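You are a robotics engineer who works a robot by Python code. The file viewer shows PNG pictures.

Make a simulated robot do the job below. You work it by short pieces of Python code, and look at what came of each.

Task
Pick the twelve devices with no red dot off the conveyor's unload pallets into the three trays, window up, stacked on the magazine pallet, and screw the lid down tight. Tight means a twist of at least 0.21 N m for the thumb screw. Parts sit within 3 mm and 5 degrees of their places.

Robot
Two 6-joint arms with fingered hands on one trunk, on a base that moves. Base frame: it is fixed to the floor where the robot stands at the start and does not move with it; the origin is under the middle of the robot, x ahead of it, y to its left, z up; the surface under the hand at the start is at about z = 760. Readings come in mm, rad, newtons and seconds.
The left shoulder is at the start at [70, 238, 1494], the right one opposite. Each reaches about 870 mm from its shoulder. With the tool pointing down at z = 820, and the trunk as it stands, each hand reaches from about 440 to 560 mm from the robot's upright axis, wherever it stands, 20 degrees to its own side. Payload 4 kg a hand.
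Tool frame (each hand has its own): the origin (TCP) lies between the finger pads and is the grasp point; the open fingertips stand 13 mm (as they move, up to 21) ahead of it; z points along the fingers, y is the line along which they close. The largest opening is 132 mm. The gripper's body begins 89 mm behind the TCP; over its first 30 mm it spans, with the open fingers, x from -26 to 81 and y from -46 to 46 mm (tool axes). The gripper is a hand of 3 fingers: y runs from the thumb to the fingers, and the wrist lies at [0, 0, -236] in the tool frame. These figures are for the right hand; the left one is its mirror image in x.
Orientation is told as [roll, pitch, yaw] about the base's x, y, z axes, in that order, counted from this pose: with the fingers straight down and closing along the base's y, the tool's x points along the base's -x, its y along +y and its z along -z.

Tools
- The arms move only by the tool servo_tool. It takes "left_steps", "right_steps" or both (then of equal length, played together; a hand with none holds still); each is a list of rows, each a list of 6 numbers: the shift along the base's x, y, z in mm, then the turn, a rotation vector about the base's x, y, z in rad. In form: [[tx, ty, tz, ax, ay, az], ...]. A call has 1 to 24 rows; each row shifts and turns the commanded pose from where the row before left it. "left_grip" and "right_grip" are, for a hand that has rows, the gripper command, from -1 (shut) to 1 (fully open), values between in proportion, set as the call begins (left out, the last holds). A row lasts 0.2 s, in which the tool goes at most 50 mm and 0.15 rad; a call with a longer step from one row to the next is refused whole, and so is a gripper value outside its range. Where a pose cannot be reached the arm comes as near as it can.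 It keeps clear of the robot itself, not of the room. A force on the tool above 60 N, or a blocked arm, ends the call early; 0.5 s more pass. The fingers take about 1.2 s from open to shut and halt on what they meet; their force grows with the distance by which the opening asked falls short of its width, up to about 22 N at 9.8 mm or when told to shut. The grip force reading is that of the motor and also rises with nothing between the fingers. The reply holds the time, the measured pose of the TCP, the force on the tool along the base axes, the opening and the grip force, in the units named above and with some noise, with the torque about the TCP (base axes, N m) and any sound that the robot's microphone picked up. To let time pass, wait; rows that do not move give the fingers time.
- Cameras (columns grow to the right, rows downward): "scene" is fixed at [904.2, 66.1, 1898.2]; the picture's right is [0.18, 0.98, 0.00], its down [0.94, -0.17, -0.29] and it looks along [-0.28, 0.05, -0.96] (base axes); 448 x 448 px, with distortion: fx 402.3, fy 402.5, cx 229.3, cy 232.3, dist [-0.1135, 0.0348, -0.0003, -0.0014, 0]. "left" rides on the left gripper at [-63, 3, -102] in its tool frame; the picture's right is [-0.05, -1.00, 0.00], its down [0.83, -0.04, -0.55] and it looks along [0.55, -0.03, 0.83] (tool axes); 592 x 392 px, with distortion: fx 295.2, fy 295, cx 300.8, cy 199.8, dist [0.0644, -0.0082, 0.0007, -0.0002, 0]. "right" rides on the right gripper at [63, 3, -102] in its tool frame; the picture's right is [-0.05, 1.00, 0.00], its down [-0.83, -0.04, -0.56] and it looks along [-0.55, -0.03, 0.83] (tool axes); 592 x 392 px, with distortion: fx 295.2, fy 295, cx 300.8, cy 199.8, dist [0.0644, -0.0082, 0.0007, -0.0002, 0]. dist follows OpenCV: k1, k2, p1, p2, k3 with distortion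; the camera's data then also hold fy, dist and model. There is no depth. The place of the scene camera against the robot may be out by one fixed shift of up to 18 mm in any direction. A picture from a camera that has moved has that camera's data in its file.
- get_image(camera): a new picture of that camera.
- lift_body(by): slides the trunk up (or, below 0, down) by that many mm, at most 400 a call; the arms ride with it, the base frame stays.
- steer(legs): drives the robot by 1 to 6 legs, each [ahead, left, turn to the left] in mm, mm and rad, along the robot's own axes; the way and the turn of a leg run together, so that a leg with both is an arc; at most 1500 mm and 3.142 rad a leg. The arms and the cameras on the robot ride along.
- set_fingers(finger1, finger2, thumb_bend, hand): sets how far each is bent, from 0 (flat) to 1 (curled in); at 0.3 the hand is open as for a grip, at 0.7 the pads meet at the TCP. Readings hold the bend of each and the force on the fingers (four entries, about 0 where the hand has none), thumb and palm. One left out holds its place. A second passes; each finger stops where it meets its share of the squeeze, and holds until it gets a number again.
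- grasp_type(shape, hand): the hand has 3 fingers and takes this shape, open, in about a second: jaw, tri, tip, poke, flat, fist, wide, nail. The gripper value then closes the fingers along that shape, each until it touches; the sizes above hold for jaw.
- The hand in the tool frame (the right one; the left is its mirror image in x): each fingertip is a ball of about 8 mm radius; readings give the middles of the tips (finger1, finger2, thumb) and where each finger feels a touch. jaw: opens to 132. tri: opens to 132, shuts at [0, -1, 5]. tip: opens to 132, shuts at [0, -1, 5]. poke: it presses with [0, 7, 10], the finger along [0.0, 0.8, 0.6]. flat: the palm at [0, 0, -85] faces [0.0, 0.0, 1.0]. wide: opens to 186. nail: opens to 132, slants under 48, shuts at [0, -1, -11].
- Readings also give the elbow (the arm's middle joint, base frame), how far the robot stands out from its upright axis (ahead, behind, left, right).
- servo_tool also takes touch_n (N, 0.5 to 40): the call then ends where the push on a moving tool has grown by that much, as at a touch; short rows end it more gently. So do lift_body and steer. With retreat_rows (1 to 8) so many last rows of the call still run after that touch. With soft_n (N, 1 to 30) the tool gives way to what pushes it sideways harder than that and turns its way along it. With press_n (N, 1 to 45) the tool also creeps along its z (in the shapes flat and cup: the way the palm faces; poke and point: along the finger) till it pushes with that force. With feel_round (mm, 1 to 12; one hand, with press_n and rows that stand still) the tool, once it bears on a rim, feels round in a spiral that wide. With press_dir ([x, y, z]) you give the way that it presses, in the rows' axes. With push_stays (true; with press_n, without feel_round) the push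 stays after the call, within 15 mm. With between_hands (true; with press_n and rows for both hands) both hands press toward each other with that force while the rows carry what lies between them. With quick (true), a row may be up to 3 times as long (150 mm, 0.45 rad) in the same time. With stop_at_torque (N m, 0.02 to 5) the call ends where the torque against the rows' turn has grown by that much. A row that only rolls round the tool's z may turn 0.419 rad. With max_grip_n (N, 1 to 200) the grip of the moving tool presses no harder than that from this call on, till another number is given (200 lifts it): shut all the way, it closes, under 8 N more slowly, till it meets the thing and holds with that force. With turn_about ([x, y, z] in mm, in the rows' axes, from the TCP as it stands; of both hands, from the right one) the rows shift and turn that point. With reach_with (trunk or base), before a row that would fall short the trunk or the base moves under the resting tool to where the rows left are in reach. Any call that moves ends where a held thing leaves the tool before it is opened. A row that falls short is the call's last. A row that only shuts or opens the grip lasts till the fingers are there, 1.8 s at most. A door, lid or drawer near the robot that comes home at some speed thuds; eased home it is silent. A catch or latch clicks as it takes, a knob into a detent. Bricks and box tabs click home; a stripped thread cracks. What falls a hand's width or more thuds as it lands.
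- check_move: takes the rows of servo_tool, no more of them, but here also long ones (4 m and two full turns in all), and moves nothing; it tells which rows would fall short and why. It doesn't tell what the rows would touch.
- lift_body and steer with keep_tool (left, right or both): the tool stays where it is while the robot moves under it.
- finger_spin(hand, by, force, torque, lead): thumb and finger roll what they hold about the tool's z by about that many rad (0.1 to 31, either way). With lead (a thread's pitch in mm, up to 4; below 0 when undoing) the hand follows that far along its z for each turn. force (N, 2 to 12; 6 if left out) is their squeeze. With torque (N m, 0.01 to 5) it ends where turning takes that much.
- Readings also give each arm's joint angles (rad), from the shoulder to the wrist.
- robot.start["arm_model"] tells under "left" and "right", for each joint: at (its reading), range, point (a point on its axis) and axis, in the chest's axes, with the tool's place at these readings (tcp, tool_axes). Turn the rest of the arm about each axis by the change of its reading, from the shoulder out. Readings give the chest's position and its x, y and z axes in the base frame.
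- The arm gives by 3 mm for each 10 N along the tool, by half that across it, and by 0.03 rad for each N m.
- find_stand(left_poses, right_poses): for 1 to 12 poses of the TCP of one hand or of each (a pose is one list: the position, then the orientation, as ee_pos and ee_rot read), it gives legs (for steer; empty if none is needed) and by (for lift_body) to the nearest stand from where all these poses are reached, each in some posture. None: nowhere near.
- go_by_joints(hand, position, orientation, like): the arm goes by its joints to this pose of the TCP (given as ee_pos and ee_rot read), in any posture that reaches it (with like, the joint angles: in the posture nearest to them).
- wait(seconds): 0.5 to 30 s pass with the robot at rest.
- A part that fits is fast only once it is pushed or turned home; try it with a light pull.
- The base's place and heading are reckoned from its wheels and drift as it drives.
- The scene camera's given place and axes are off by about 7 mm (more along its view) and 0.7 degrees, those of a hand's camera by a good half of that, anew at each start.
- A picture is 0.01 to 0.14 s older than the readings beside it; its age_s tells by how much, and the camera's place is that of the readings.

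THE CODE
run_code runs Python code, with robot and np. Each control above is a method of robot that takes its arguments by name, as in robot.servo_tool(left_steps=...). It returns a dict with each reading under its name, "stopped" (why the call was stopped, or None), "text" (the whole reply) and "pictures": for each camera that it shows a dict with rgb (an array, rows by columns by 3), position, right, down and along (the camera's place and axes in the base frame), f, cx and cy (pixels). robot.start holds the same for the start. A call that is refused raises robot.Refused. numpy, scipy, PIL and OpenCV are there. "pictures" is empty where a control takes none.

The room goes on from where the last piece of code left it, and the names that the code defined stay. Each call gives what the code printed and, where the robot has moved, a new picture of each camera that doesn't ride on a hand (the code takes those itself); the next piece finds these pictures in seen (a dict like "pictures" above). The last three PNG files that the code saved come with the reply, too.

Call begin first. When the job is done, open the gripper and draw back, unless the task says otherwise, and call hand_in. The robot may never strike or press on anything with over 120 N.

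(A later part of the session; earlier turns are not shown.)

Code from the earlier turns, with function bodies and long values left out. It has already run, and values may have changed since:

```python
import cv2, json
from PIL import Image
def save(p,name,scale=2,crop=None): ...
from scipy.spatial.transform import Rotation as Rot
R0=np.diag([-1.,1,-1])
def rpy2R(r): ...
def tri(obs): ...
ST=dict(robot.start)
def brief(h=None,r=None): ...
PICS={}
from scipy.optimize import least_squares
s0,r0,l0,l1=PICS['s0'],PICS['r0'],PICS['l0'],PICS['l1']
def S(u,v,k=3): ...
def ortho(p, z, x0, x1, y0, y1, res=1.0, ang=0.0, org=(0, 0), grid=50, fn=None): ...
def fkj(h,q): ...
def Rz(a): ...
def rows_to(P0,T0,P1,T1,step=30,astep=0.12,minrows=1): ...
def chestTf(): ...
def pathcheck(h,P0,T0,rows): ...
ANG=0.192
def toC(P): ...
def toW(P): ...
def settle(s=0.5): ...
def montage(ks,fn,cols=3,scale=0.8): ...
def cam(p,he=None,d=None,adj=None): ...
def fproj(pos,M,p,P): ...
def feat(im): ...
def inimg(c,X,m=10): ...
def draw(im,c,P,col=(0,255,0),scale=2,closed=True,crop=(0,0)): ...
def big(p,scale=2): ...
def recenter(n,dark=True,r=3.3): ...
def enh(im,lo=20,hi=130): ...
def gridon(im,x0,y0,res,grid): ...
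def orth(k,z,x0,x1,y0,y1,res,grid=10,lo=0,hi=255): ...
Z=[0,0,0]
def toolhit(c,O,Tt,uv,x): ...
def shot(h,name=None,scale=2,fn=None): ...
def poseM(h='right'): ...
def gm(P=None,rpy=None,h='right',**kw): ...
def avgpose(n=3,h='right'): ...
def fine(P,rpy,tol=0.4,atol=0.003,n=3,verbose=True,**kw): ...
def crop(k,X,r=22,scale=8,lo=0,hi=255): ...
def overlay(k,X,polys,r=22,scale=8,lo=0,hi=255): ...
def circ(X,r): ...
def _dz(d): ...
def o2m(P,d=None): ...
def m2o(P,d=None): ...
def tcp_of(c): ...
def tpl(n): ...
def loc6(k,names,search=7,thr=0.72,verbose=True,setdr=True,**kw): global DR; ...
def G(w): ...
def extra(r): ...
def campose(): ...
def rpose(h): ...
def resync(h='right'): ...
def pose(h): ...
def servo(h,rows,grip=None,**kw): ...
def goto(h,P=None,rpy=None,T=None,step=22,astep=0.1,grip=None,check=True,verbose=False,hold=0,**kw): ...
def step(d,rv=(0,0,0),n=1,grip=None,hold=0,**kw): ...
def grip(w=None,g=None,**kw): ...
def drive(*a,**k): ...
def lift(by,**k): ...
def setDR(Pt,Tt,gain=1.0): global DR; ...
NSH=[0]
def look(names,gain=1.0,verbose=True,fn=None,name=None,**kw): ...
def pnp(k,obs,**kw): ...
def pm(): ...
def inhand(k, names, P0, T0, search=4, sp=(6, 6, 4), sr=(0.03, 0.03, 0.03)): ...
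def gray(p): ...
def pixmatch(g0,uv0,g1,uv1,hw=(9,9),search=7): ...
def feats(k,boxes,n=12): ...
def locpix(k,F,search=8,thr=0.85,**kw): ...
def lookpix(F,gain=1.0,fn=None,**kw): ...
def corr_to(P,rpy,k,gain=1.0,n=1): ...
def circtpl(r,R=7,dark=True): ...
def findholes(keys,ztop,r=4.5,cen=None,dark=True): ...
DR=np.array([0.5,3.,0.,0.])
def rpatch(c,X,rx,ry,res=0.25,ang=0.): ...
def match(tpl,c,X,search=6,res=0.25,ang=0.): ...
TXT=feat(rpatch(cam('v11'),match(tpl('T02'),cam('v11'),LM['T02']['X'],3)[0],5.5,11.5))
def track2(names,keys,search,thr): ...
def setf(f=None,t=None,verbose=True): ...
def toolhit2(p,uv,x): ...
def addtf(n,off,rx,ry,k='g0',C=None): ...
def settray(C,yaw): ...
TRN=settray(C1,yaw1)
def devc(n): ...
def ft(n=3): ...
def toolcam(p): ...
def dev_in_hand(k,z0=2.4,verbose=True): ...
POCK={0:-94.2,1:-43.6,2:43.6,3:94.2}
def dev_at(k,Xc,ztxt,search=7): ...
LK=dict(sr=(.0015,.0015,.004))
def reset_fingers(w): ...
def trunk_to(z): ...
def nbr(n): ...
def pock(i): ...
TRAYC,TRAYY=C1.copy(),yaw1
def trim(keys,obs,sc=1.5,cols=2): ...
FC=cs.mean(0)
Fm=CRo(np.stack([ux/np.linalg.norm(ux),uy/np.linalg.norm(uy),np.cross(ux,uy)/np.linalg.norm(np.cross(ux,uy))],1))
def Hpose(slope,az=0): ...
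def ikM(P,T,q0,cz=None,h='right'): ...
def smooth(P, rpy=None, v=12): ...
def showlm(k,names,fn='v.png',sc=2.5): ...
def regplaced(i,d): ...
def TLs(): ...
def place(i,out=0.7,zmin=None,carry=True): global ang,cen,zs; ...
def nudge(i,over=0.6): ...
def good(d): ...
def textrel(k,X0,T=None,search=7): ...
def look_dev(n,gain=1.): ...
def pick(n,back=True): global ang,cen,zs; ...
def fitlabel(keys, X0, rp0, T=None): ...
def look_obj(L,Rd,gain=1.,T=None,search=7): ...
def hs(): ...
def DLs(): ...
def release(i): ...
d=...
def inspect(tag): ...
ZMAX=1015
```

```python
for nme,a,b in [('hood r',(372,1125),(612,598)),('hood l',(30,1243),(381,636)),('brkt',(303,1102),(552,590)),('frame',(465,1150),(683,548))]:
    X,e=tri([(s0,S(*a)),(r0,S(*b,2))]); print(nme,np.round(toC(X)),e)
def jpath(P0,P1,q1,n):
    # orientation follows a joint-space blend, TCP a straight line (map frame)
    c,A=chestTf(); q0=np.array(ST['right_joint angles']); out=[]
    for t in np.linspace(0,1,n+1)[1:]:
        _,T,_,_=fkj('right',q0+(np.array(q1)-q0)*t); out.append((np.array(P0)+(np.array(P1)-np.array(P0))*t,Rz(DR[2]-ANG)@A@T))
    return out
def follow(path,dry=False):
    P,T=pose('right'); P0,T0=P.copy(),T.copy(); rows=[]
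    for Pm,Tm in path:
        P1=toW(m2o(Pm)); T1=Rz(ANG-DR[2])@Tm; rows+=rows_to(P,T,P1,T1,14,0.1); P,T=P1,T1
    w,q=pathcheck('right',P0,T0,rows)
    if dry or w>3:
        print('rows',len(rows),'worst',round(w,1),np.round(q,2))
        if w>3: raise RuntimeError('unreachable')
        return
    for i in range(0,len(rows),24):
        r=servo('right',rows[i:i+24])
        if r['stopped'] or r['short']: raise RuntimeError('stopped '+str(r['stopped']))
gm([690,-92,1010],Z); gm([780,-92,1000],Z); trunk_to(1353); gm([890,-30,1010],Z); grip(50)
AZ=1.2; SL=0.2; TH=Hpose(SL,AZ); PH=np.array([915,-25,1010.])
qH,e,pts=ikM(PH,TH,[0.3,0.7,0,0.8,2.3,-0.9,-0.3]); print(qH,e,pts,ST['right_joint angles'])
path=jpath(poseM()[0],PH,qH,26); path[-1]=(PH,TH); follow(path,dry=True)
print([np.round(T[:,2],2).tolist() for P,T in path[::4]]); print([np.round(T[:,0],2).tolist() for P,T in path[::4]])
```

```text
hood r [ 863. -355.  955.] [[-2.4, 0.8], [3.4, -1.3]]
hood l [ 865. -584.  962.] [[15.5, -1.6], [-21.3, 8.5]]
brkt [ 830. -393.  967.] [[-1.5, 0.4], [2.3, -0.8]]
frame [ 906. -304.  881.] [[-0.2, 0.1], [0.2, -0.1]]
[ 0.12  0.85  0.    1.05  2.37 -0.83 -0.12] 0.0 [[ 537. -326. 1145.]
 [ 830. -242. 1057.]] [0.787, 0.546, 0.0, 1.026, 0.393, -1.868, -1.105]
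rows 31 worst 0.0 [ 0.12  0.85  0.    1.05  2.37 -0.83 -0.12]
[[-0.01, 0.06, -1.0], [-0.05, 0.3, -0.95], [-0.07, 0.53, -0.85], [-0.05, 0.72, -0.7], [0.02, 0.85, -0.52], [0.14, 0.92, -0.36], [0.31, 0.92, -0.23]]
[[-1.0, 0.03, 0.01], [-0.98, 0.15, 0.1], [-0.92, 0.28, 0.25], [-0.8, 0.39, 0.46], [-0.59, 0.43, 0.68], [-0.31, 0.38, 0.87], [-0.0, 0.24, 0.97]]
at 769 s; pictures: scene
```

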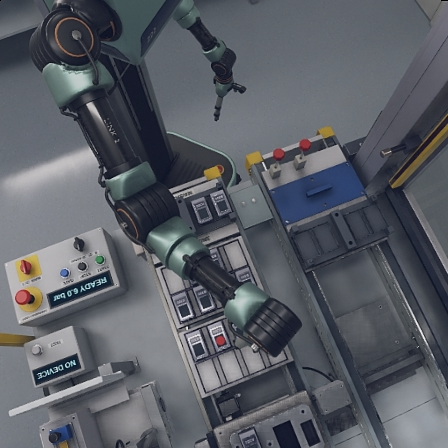

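```python
follow(path); settle(); shot('right','H0'); brief('right')
NC=np.array([927.6,-12.8,921.8]); fH=np.array([np.cos(AZ),np.sin(AZ),0])
def gT(P,T,**kw): return goto('right',toW(m2o(P)),T=Rz(ANG-DR[2])@T,**kw)
gT(NC+[0,0,60],TH,step=8,touch_n=4); settle(); shot('right','H1'); pm()
def nestpoly(C,z=4,hx=35.6,hy=21.2): return np.array(C)+np.array([[-hx,-hy,z],[hx,-hy,z],[hx,hy,z],[-hx,hy,z]])
def densify(P,n=12): return np.concatenate([np.linspace(P[i],P[(i+1)%len(P)],n,endpoint=False) for i in range(len(P))])
ims=[]
for k in ['H0','H1']:
    im=enh(big(PICS[k],1.6),5,170); draw(im,cam(k),densify(nestpoly(NC)),scale=1.6); ims.append(im)
Image.fromarray(np.hstack(ims)).save('m.png')
Image.fromarray(np.hstack([orth(k,925.8,880,980,-50,25,0.15,5,5,170) for k in ['z1','H0','H1']])).save('o.png')
```

```text
right pos [902.2, 148.6, 1010.4] rot [-0.042, 1.371, -1.791] F [0.0, -0.4, -0.3] T [0.06, 0.0, 0.04] w 50.5 g 0.0 q [0.112, 0.857, 0.0, 1.058, 2.386, -0.822, -0.115]
  t 777.3 stopped None base [128.5, -34.1, 0.942] chest [130.0, -34.8, 1352.1]
read [928.3 -12.6 984.8] [-0.044  1.37  -1.987] F [-0.1, -0.1, 0.3] T [-0.03, 0.0, 0.03] w 50.5 g 0.0 ff [0.0, 0.0, 0.0, 0.0, 0.1, 0.0] stop None
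at 780 s; pictures: scene, m.png, o.png
```

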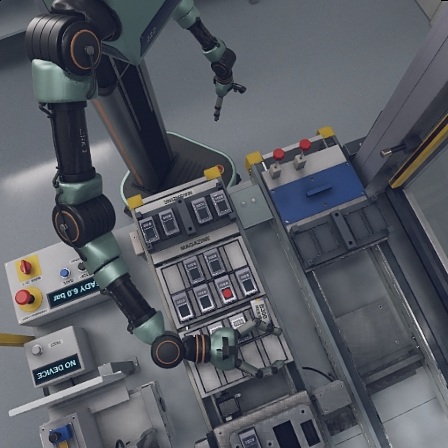

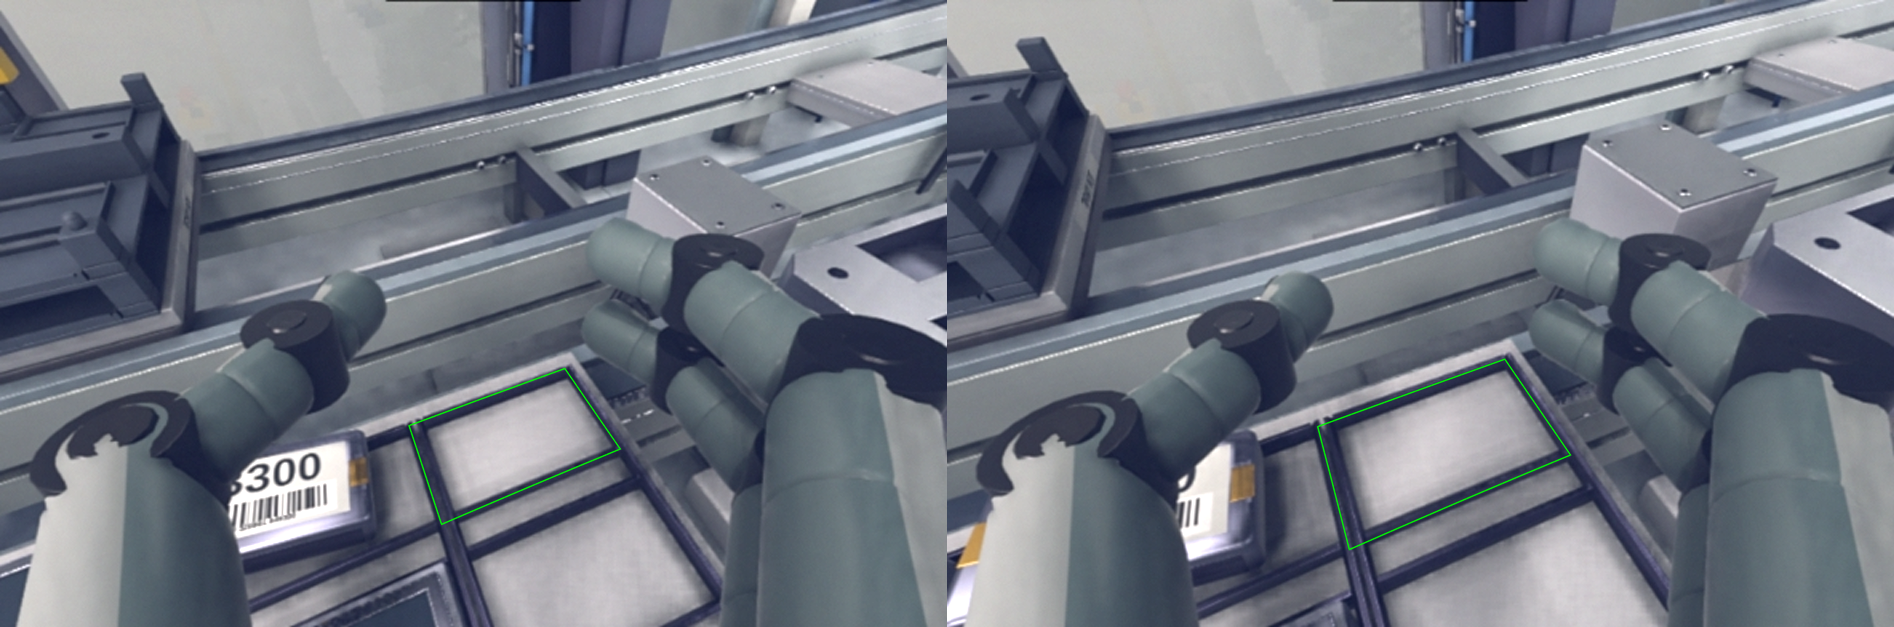

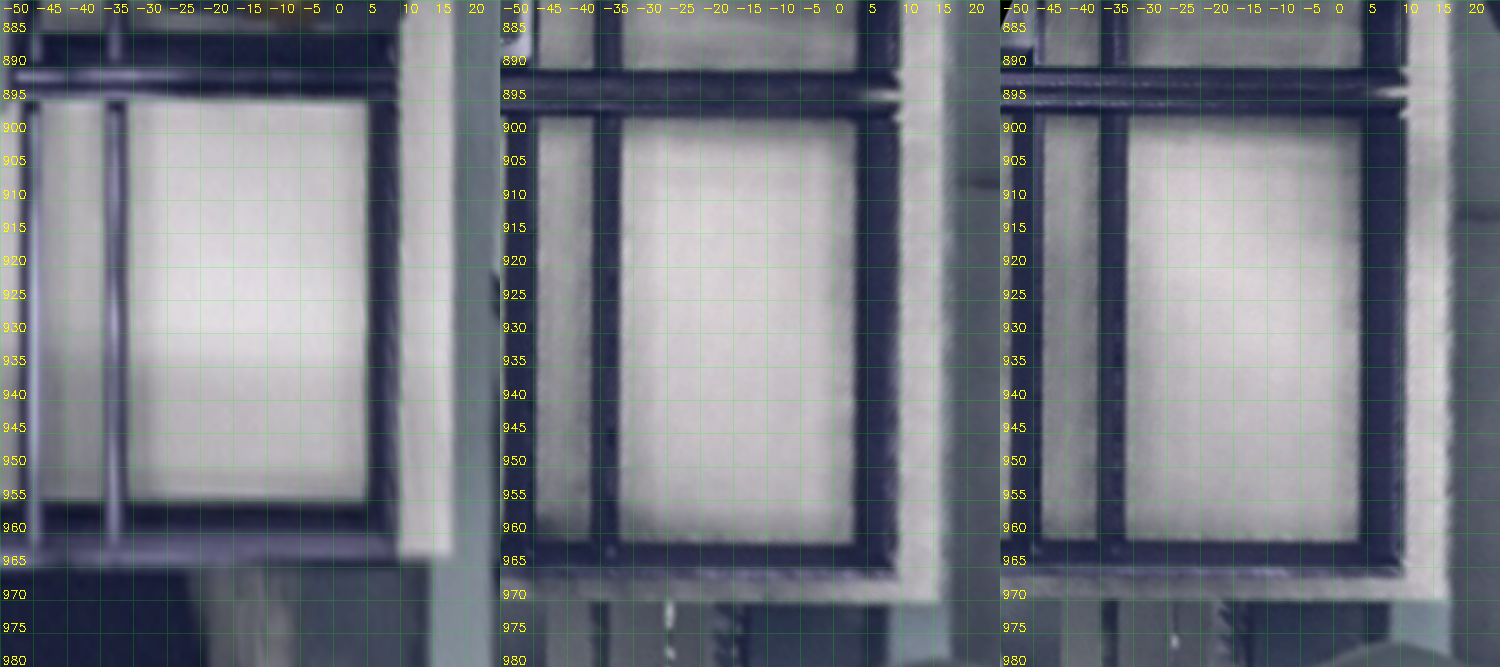

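```python
gT(PH,TH,step=10); qV=np.array([0.787,0.546,0,1.026,0.393,-1.868,-1.105]); PV=np.array([890,-30,1010.])
path=jpath(PH,PV,qV,26); path[-1]=(PV,R0); follow(path)
grip(g=1); kf=[]
for i,P in enumerate([[835,-40,990],[845,-8,985],[825,20,990],[865,-15,990]]):
    gm(P,Z); kf.append(look(['D20','D21','D22','R2','D13'],name='f%d'%i,**LK))
def planeimg(k,O,R,hx,hy,res):
    c=cam(k); gx,gy=np.meshgrid(np.arange(-hx,hx+res/2,res),np.arange(-hy,hy+res/2,res),indexing='ij')
    W=O+np.c_[gx.ravel(),gy.ravel(),0*gx.ravel()]@R.T; uv=fproj(c['position'],np.stack([c['right'],c['down'],c['along']],1),c,W).astype('f4')
    return cv2.remap(PICS[k]['rgb'],uv[:,0].reshape(gx.shape),uv[:,1].reshape(gx.shape),cv2.INTER_CUBIC)
kk=kf+['y0','y1','y2','y3','y4']
xF=np.r_[FC,Rot.from_matrix(Fm).as_euler('xyz')]
def fF(v):
    O=xF[:3]+[0,0,v[0]]; R=Rot.from_euler('xyz',[v[1],v[2],xF[5]]).as_matrix()
    ims=[feat(planeimg(k,O+np.r_[v[3+2*j:5+2*j],0],R,22,12,.25)) for j,k in enumerate(kk)]; ims=[(a-a.mean())/a.std() for a in ims]; m=np.mean(ims,0)
    return np.r_[np.concatenate([(a-m)[::3,::3].ravel() for a in ims]),v[3:]*4]
v0=np.r_[0,xF[3],xF[4],np.zeros(2*len(kk))]; hh=np.r_[.1,.004,.004,[.1]*(2*len(kk))]
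s=least_squares(fF,v0,jac=lambda v:np.stack([(fF(v+np.eye(len(v))[i]*hh[i])-fF(v-np.eye(len(v))[i]*hh[i]))/2/hh[i] for i in range(len(v))],1),x_scale=hh*10,max_nfev=15)
print(np.round(s.x,3)); OF=xF[:3]+[0,0,s.x[0]]; RF=Rot.from_euler('xyz',[s.x[1],s.x[2],xF[5]]).as_matrix()
Image.fromarray(np.hstack([gridon(enh(planeimg(k,OF,RF,42,27,.12),5,170),-42,-27,.12,5) for k in ['f1','f3','f0']])).save('o.png')
```

```text
f0 seen TCP [834.15 -42.39 990.84] [ 0.0052  0.0011 -0.0017] off [-0.85 -2.39  0.84] n 4/4 med 0.26 DR [ 1.325 -0.17  -0.005  0.756]
f1 seen TCP [844.47  -7.25 983.55] [0.0056 0.0008 0.0033] off [-0.53  0.75 -1.45] n 2/2 med 0.16 DR [ 0.769 -0.218 -0.002 -0.692]
f2 seen TCP [825.47  18.6  989.99] [ 0.0032  0.0012 -0.0011] off [ 0.47 -1.4  -0.01] n 2/2 med 0.28 DR [ 1.216 -1.375 -0.003 -0.703]
f3 seen TCP [865.01 -14.01 990.84] [0.0049 0.0009 0.0058] off [0.01 0.99 0.84] n 3/3 med 0.28 DR [ 1.148 -1.916  0.003  0.133]
[-0.497 -0.01   0.129  0.088  0.132 -0.296  0.277 -0.055 -0.078 -0.523
 -0.12   0.379  0.008 -0.09   0.142  0.216 -0.086  0.389 -0.138  0.353
 -0.48 ]
at 795 s; pictures: scene, o.png
```

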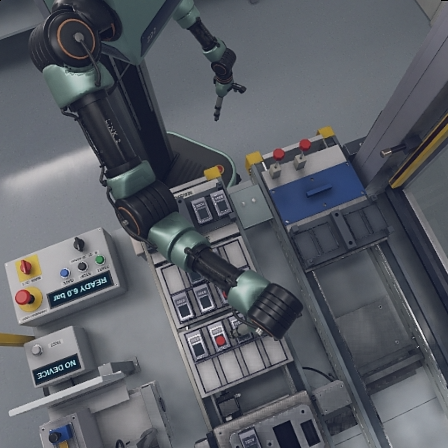

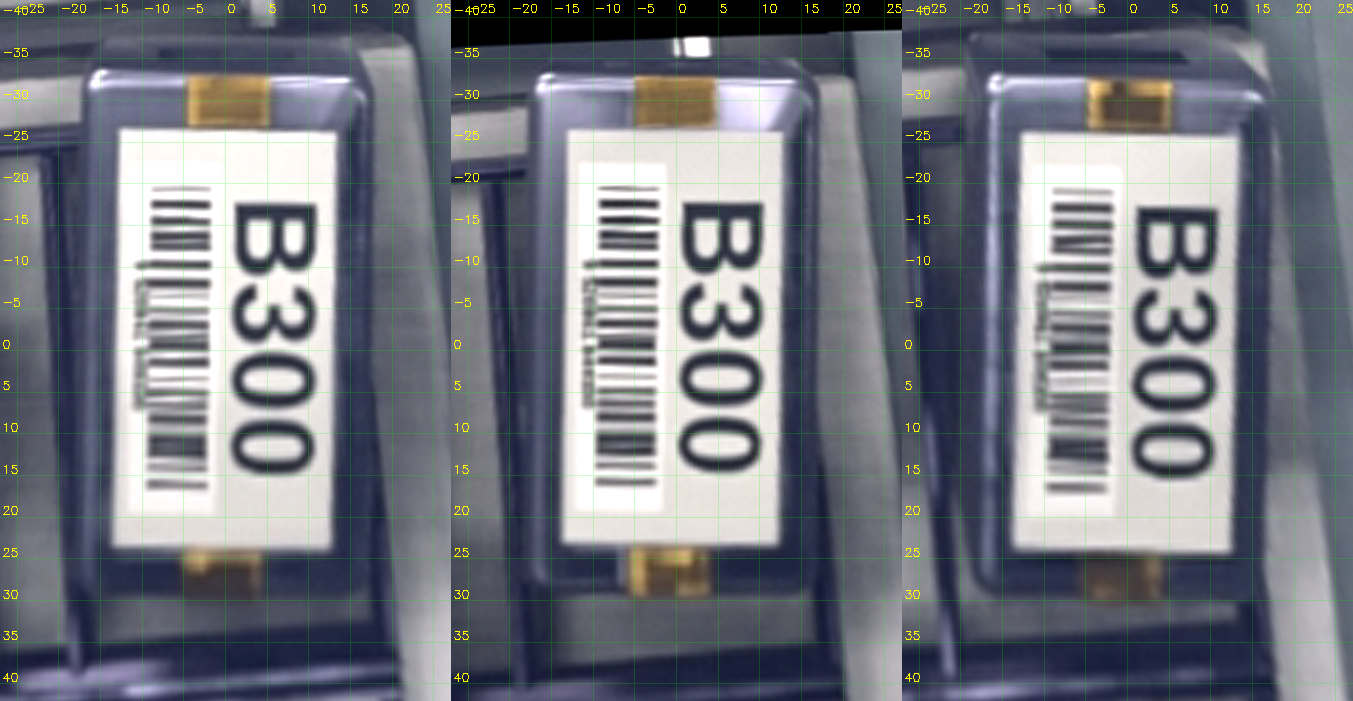

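```python
OD=OF+RF@np.array([-1.4,-0.1,0]); RD=Rot.from_euler('xyz',[-0.01,0.129,-0.097]).as_matrix()
TB=feat(planeimg('f1',OD+[-.3,.28,0],RD,22,12,.25))
def fit6(cams,X0,Rm0,T,prior=None):
    rx=(T.shape[0]-1)/2*.25; ry=(T.shape[1]-1)/2*.25
    gx,gy=np.meshgrid(np.arange(-rx,rx+.01,.25),np.arange(-ry,ry+.01,.25),indexing='ij'); L=np.c_[gx.ravel(),gy.ravel(),0*gx.ravel()]
    gs=[c['rgb'].astype('f4').mean(2) for c in cams]; x=np.r_[X0,0,0,0]
    for sg in [8,3,0.01]:
        Tn=cv2.GaussianBlur(T,(0,0),sg); Tn=(Tn-Tn.mean())/Tn.std()
        def f(x):
            W=x[:3]+L@(Rm0@cv2.Rodrigues(x[3:])[0]).T; out=[]
            for c,g in zip(cams,gs):
                uv=fproj(c['position'],np.stack([c['right'],c['down'],c['along']],1),c,W).astype('f4')
                im=cv2.GaussianBlur(cv2.remap(g,uv[:,0].reshape(T.shape),uv[:,1].reshape(T.shape),cv2.INTER_CUBIC),(0,0),np.hypot(1.5,sg))
                out.append(((im-im.mean())/im.std()-Tn)[::3,::3].ravel())
            return np.r_[np.concatenate(out),x[3:]*(prior if prior else (60 if sg>1 else 5))]
        h=[.1,.1,.1,.005,.005,.005]
        s=least_squares(f,x,jac=lambda x:np.stack([(f(x+np.eye(6)[i]*h[i])-f(x-np.eye(6)[i]*h[i]))/(2*h[i]) for i in range(6)],1),x_scale=[1,1,1,.05,.05,.05],max_nfev=20); x=s.x
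    return x[:3],Rm0@cv2.Rodrigues(x[3:])[0],1-np.mean(s.fun**2)/2
def find6(c,X0,Rm0,T,search=7):
    # coarse search in the expected plane, then 6-DOF fit
    rx=(T.shape[0]-1)/2*.25; ry=(T.shape[1]-1)/2*.25
    gx,gy=np.meshgrid(np.arange(-rx-search,rx+search+.01,.25),np.arange(-ry-search,ry+search+.01,.25),indexing='ij')
    W=X0+np.c_[gx.ravel(),gy.ravel(),0*gx.ravel()]@Rm0.T; uv=fproj(c['position'],np.stack([c['right'],c['down'],c['along']],1),c,W).astype('f4')
    im=feat(cv2.remap(c['rgb'],uv[:,0].reshape(gx.shape),uv[:,1].reshape(gx.shape),cv2.INTER_CUBIC))
    m=cv2.matchTemplate(im,T,cv2.TM_CCOEFF_NORMED); i,j=np.unravel_index(m.argmax(),m.shape)
    return fit6([c],X0+Rm0@np.array([i*.25-search,j*.25-search,0]),Rm0,T)
def see6(L,Rm,T,gain=1.,search=7):
    settle(); NSH[0]+=1; k='v%d'%NSH[0]; shot('right',k); P,rp_=poseM(); Rh=rpy2R(rp_)@R0.T
    Y,Ry,s=find6(toolcam(PICS[k]),Rh.T@(L-P),Rh.T@Rm,T,search)
    print('   label in tool',np.round(Y,2),np.round(Rot.from_matrix(Ry).as_euler('xyz'),3),'ncc',round(s,2),'off',np.round(L-Rh@Y-P,2))
    if gain and s>0.8: setDR(L-Rh@Y,rpy2R(rp_),gain)
    return Y,Ry,s
Rh=RD@Rot.from_euler('y',-0.2).as_matrix(); Tg=Rh@R0; Pg=OD+RD@np.array([-7,-0.3,-1.3]); up=RD[:,2]
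gT(Pg+up*35,Tg); reset_fingers(40); see6(OD,RD,TB)
gT(Pg+up*18,Tg,step=6); see6(OD,RD,TB,.6)
gT(Pg,Tg,step=3,touch_n=3); see6(OD,RD,TB,.3); pm()
grip(g=-1); settle(1); pm(); print(ST.get('right_touch')); Y,Ry,s=see6(OD,RD,TB,0); save(PICS['v%d'%NSH[0]],'v.png')
```

```text
label in tool [  0.44  -0.46 -34.14] [-0.003  0.202 -0.003] ncc 0.97 off [-0.18  0.78 -0.3 ]
   label in tool [  4.17  -0.49 -18.56] [-0.     0.202 -0.002] ncc 0.96 off [-0.6   0.86  0.75]
   label in tool [ 8.85 -0.45 -0.12] [-0.002  0.201 -0.005] ncc 0.97 off [-1.65  0.91 -0.13]
read [832.2  -8.3 944. ] [-0.01  -0.069 -0.097] F [0.6, 0.3, -0.5] T [-0.01, 0.01, -0.05] w 40.3 g 0.1 ff [0.1, 0.1, 0.0, 0.1, 0.0, 0.1] stop None
read [832.3  -8.8 944.2] [-0.01  -0.067 -0.097] F [0.8, -1.2, 0.8] T [-0.01, 0.02, 0.01] w 31.3 g 21.8 ff [10.8, 10.6, 0.0, 0.0, 22.7, 0.1] stop None
[[12.1, 18.2, 5.1], [-11.3, 17.1, 4.8], [0.8, -17.6, 4.1]]
   label in tool [9.67 0.93 0.26] [-0.014  0.202 -0.035] ncc 0.95 off [-2.07 -0.66 -0.51]
at 808 s; pictures: scene, v.png
```

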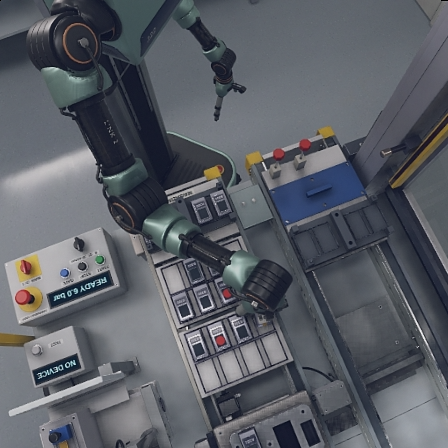

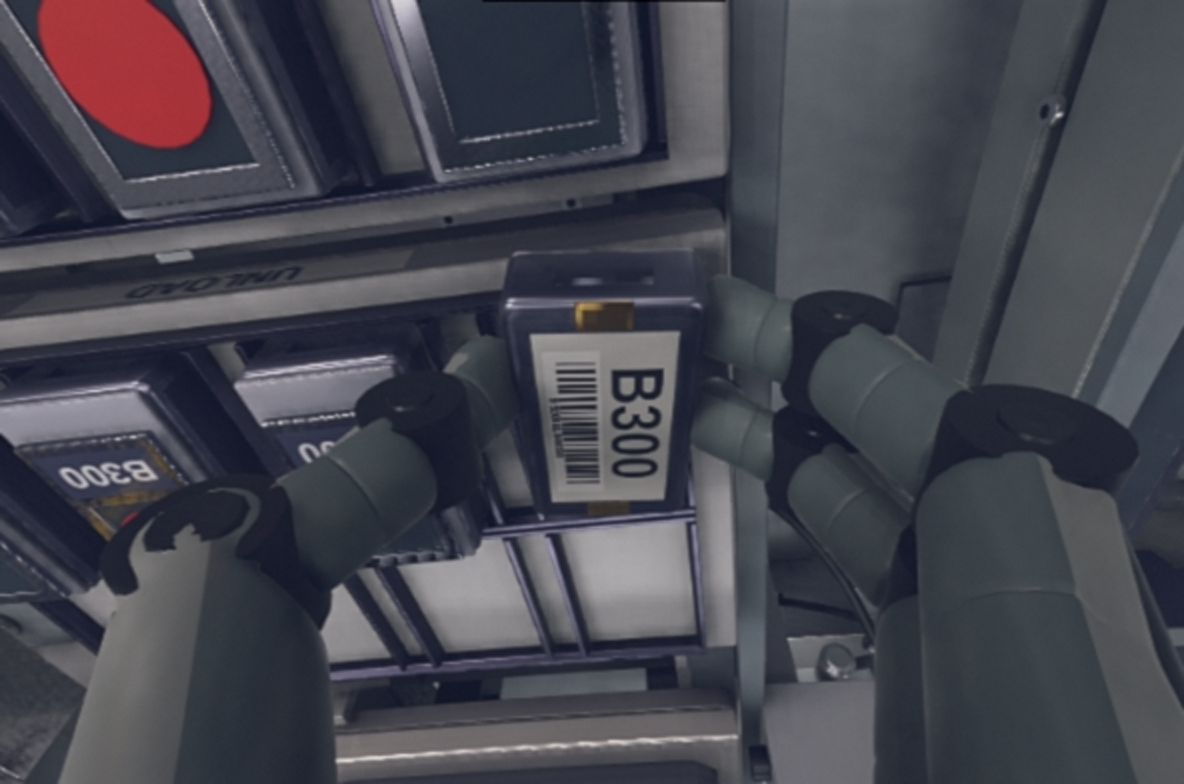

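```python
DRH=PICS['H1']['DR'].copy(); print(DRH,DR)
p=poseM()[0]; smooth(p+[0,0,25],v=6); smooth([900,-25,985],Z); Y,Ry,s=see6(poseM()[0]+Y,Ry,TB,0)
DR=DRH.copy()
Rs=np.stack([[0,0,-1.],np.cross(-fH,[0,0,-1.]),-fH],1)
RhH=Rs@Ry.T; TH1=RhH@R0; Pst=NC+[1.5,0,0]-RhH@(Y+Ry@np.array([31.3,0,-8.5])); print(Pst,TH1[:,2])
P1=Pst+[0,0,25]; qH,e,_=ikM(P1,TH1,[0.3,0.7,0,0.8,2.3,-0.9,-0.3]); print(qH,e)
path=jpath(poseM()[0],P1,qH,26); path[-1]=(P1,TH1); follow(path); pm()
gT(Pst+[0,0,10],TH1,step=4,touch_n=3); Rh=rpy2R(poseM()[1])@R0.T; Y2,Ry2,s=see6(poseM()[0]+Rh@Y,Rh@Ry,TB,0); k='v%d'%NSH[0]; pm()
im=enh(big(PICS[k],2.2),5,190); draw(im,cam(k),densify(nestpoly(NC)),scale=2.2); Image.fromarray(im).save('v.png')
Image.fromarray(np.hstack([orth(k_,925.8,880,980,-60,25,0.15,5,5,170) for k_ in ['H1',k]])).save('o.png')
```

```text
[ 2.1006625   1.82274886 -0.00315221 -0.08399957] [ 0.11027894 -0.34998458  0.00314692  0.24285758]
   label in tool [9.81 0.96 0.06] [-0.016  0.199 -0.035] ncc 0.94 off [-0.15 -0.03  0.2 ]
[925.57093561 -18.38746352 962.66809937] [ 0.36953741  0.90789314 -0.19791954]
[ 0.22  0.78  0.    0.91  2.31 -0.88 -0.21] 0.0
read [924.7 -18.4 990.6] [ 0.141  1.371 -1.813] F [0.6, -0.2, -1.0] T [0.02, -0.01, -0.04] w 31.1 g 21.2 ff [10.7, 10.9, 0.0, 0.1, 21.6, 0.1] stop None
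   label in tool [9.3 0.4 0.6] [ 0.002  0.195 -0.028] ncc 0.95 off [ 0.7   0.18 -0.59]
read [924.9 -19.3 972. ] [ 0.138  1.369 -1.817] F [0.3, 0.3, -0.8] T [0.0, 0.02, 0.03] w 31.2 g 22.0 ff [10.3, 11.3, 0.1, 0.1, 21.7, 0.1] stop None
at 821 s; pictures: scene, v.png, o.png
```

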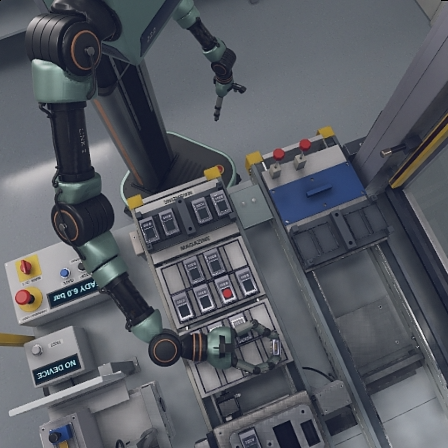

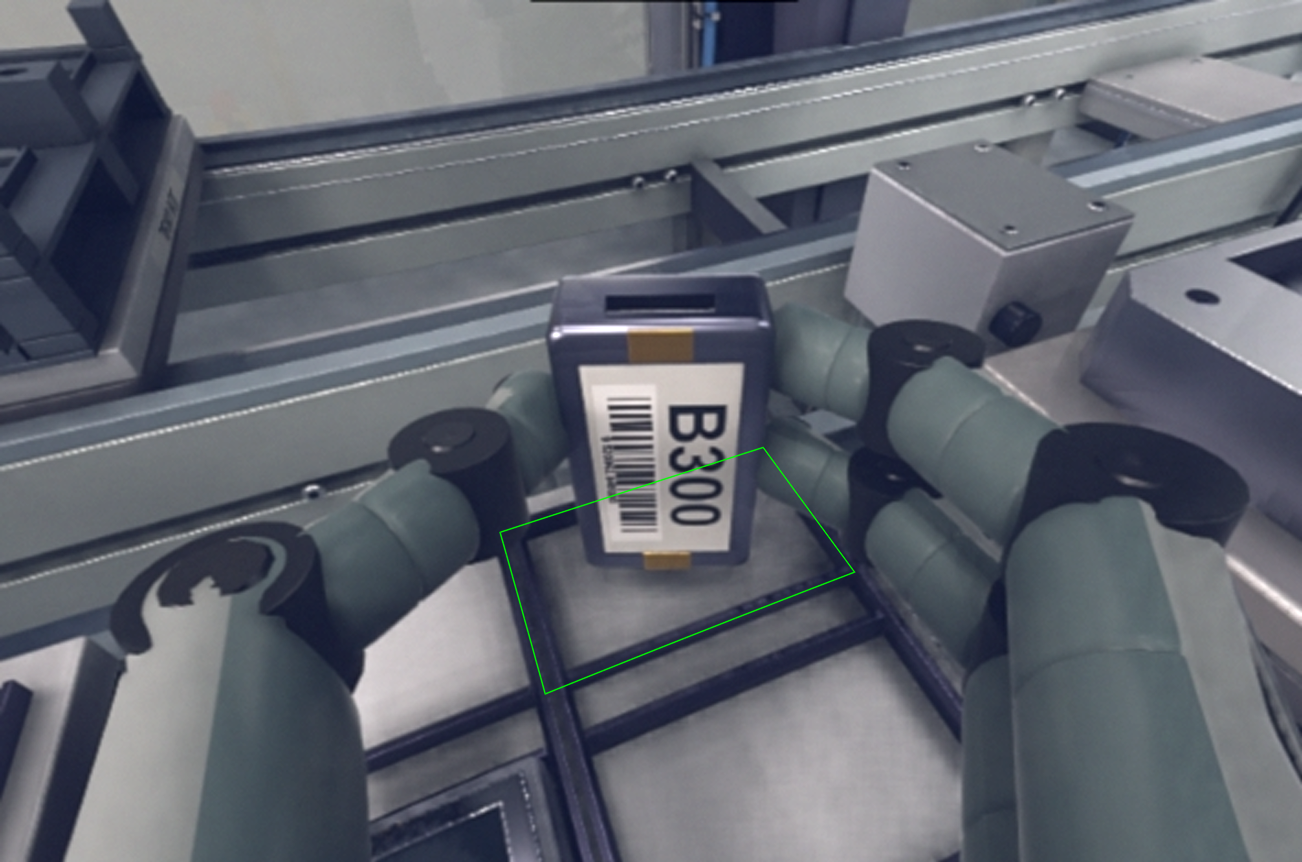

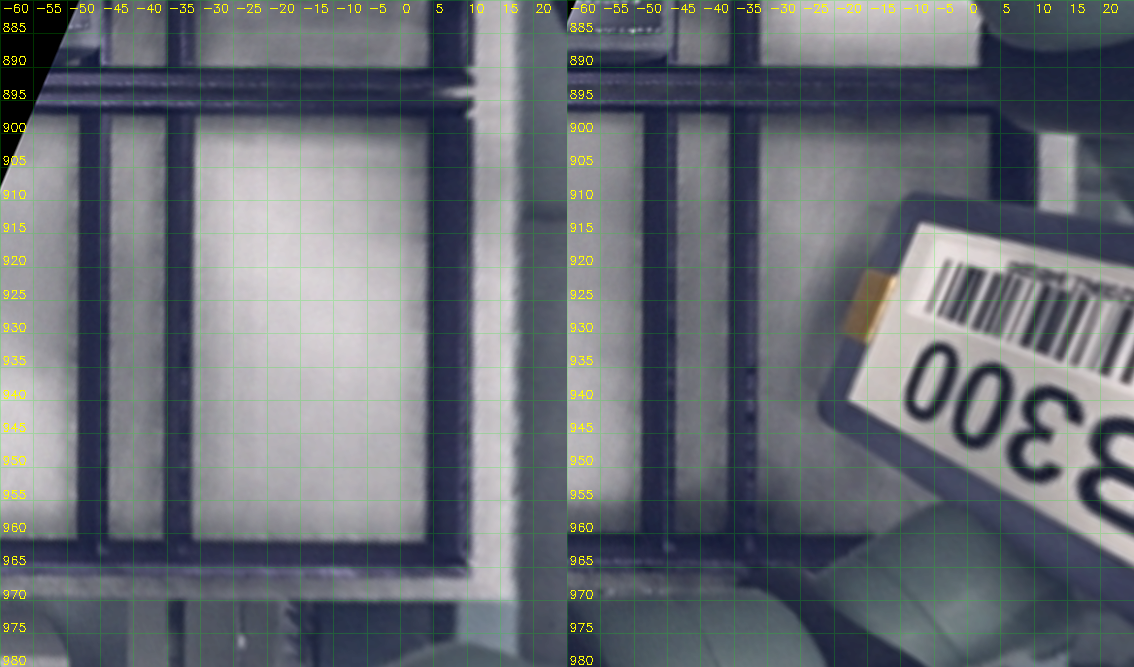

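```python
r=gT(Pst+[0,0,-3],TH1,step=1.2,touch_n=2.5); settle(1); pm(); print(ST['right_mean force'],'above plan',poseM()[0]-Pst)
Rh=rpy2R(poseM()[1])@R0.T; Y2,Ry2,s=see6(poseM()[0]+Rh@Y,Rh@Ry,TB,0)
if abs(poseM()[0][2]-Pst[2])<2.8:
    grip(33); settle(); grip(38); settle(); grip(50); settle()
    Y3,Ry3,s=see6(poseM()[0]+Rh@Y,Rh@Ry,TB,0); LS=poseM()[0]+Rh@Y3; RS=Rh@Ry3; print('standing label',LS,np.round(RS,3))
    step(-fH*30+[0,0,8],n=4); step([0,0,40],n=3); settle(); shot('right',fn='v.png')
```

```text
>> stopped in row 11 (right hand): the force on the tool changed by as much as was asked; the commanded pose now lies on the row's line, as far along as the tool got
read [924.4 -20.1 962.2] [ 0.139  1.369 -1.816] F [0.0, 0.6, 2.2] T [0.04, -0.01, -0.01] w 31.2 g 21.9 ff [10.5, 11.3, 0.0, 0.0, 21.9, 0.1] stop None
[-0.01, 0.26, 1.81] above plan [-1.44796821 -0.5876408  -0.13799296]
   label in tool [9.33 0.33 0.42] [ 0.004  0.205 -0.028] ncc 0.94 off [ 0.69  0.   -0.53]
   label in tool [9.43 0.65 0.59] [-0.005  0.205 -0.03 ] ncc 0.94 off [ 0.46  0.29 -0.47]
standing label [924.05046667 -21.58176395 953.42554186] [[ 0.001  0.928 -0.373]
 [ 0.005 -0.373 -0.928]
 [-1.    -0.001 -0.005]]
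at 832 s; pictures: scene, v.png
```

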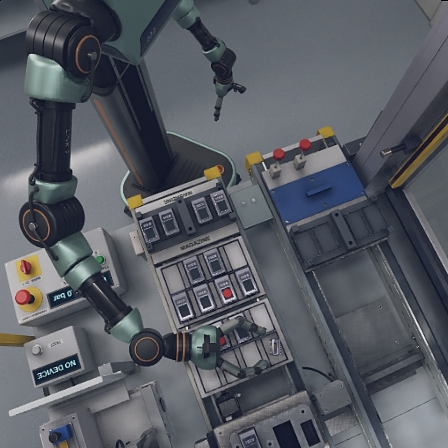

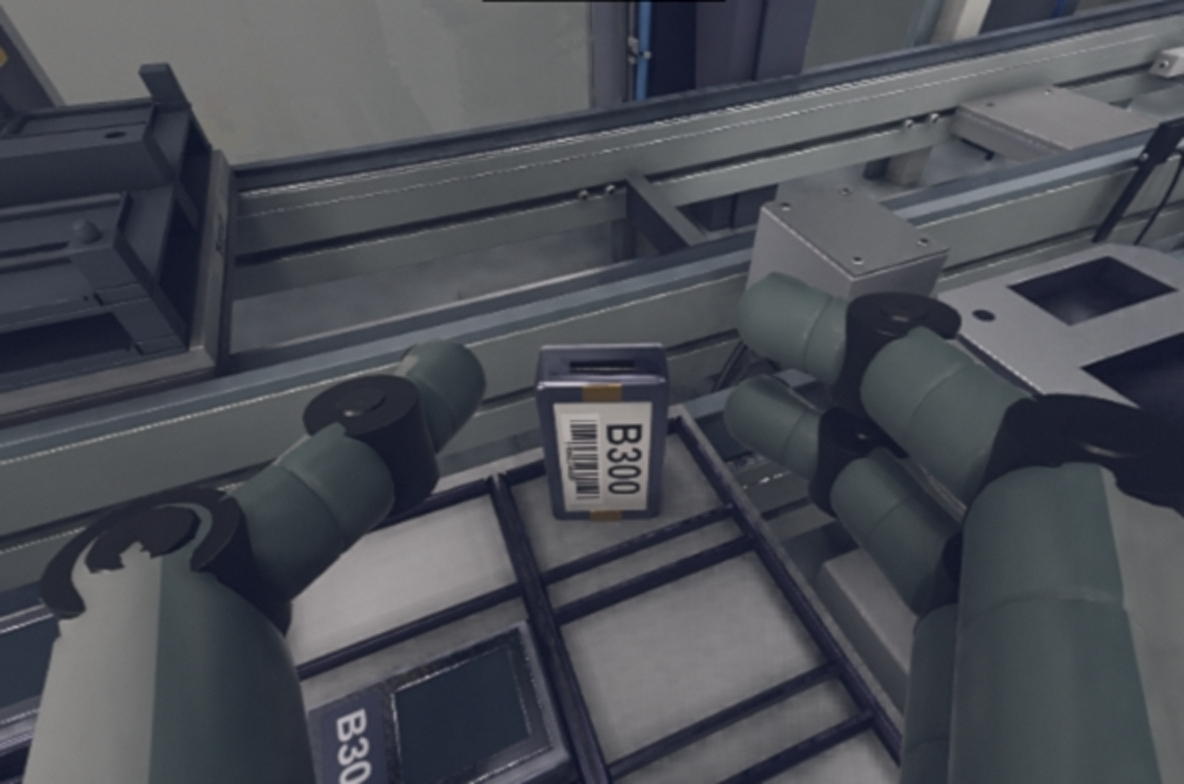

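```python
gT([905,-45,1025],TH1,step=8); PV=np.array([905,-25,1025.]); YW=np.arctan2(-RS[1,2],-RS[0,2])-np.pi/2; TV=rpy2R([0,0,YW]); print(YW)
qV,e,_=ikM(PV,TV,[0.787,0.546,0,1.026,0.393,-1.868,-0.8]); print(qV,e)
path=jpath(poseM()[0],PV,qV,26); path[-1]=(PV,TV); follow(path)
CS=LS-RS[:,2]*9.7; CS[2]=984.4; print(CS)
grip(36); gT(CS+[0,0,30],TV,step=8); settle(); shot('right','S0')
def toolortho(k,z,hx=35,hy=35,res=0.1,lo=5,hi=170,grid=5): return gridon(enh(ortho(toolcam(PICS[k]),z,-hx,hx,-hy,hy,res,grid=0),lo,hi),-hx,-hy,res,grid)
gT(CS+[0,0,17],TV,step=5); settle(); shot('right','S1',fn='v.png')
Image.fromarray(np.hstack([toolortho('S0',-30),toolortho('S1',-17)])).save('o.png'); print(ft(2).tolist())
```

```text
-0.38274788079857625
[ 0.9   0.52  0.    0.88  0.32 -1.84 -0.77] 0.0
[927.67308997 -12.58374861 984.4       ]
[[11.7, 26.6, 5.6], [-12.0, 26.2, 5.4], [0.6, -27.1, 3.3]]
at 845 s; pictures: scene, v.png, o.png
```

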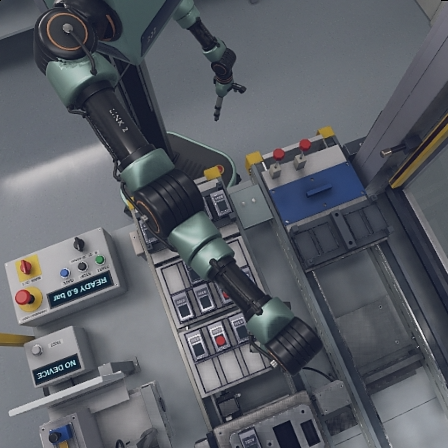

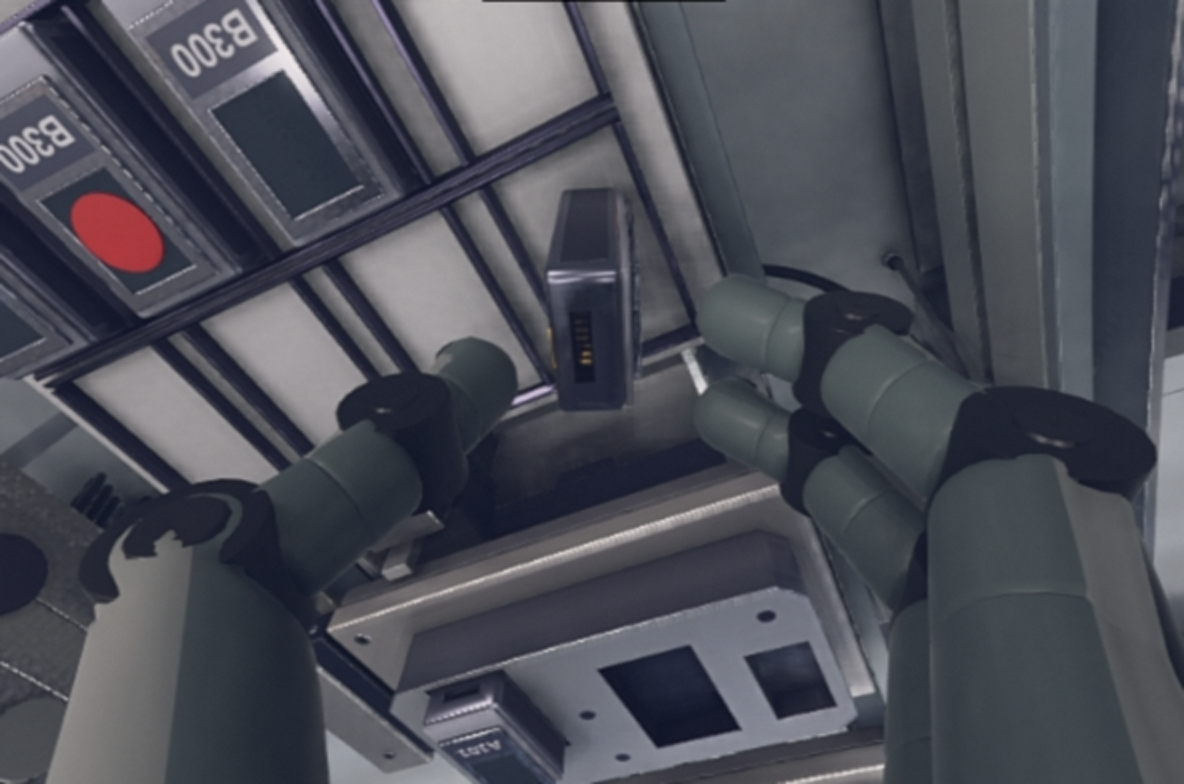

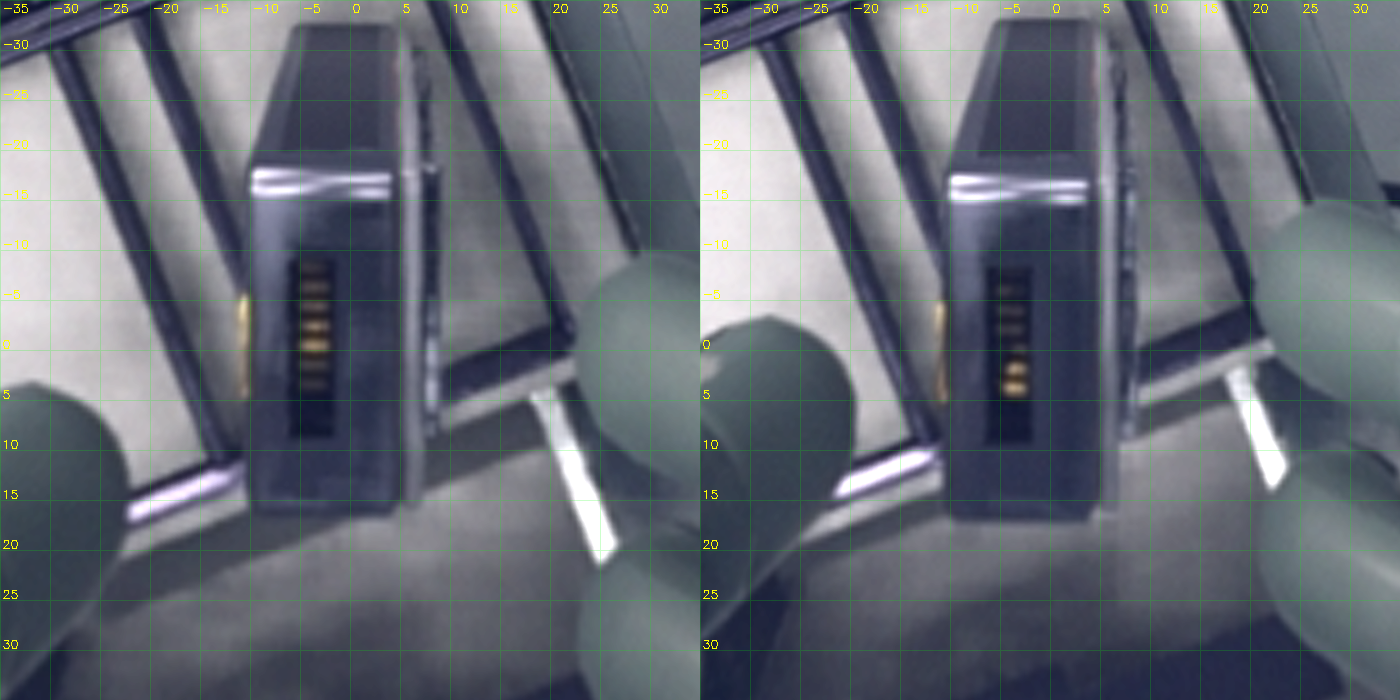

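```python
ty=TV[:,1]; PS=CS+ty*(-1.2)+Rz(YW)@np.array([0.2,0,0]); PS[2]=973.6
gT(PS,TV,step=3,touch_n=2.5); grip(23); settle(); grip(g=-1); settle(1); pm(); print(ST.get('right_touch')); shot('right','S2')
assert 14<ST['right_width']<20
smooth(PS+[0,0,14],v=5); settle(); shot('right','S3')
TV2=rpy2R([0,0,YW-np.pi]); PS2=CS-(PS-CS)*[0,0,0]+TV2[:,1]*(-0.5); PS2[2]=973.6
smooth((PS+PS2)/2+[0,0,14],rpy2R([0,0,YW-np.pi/2])); smooth(PS2+[0,0,14],TV2); settle(); shot('right','S4',fn='v.png'); pm(); print(ST['right_joint angles'])
Image.fromarray(np.hstack([toolortho(k,10.8,25,25) for k in ['S2','S3','S4']])).save('o.png')
Image.fromarray(np.hstack([orth(k_,925.8,880,980,-60,25,0.15,5,5,170) for k_ in ['S3','S4']])).save('o2.png')
```

```text
read [930.  -12.2 972.5] [ 0.001  0.005 -0.383] F [0.2, 0.2, -0.1] T [-0.02, 0.01, 0.0] w 16.0 g 22.5 ff [10.0, 10.0, 0.0, 0.0, 20.0, 0.0] stop None
[[10.9, 11.6, 4.1], [-10.6, 10.7, 5.0], [0.1, -9.2, 4.5]]
read [929.4 -13.9 985.9] [-1.000e-03  0.000e+00  2.752e+00] F [0.3, 0.5, -0.7] T [0.02, 0.01, -0.01] w 16.0 g 22.2 ff [9.9, 10.3, 0.0, 0.1, 20.1, 0.1] stop None
[1.052, 0.475, 0.0, 0.524, 0.229, -1.62, 2.295]
at 864 s; pictures: scene, v.png, o.png, o2.png
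```

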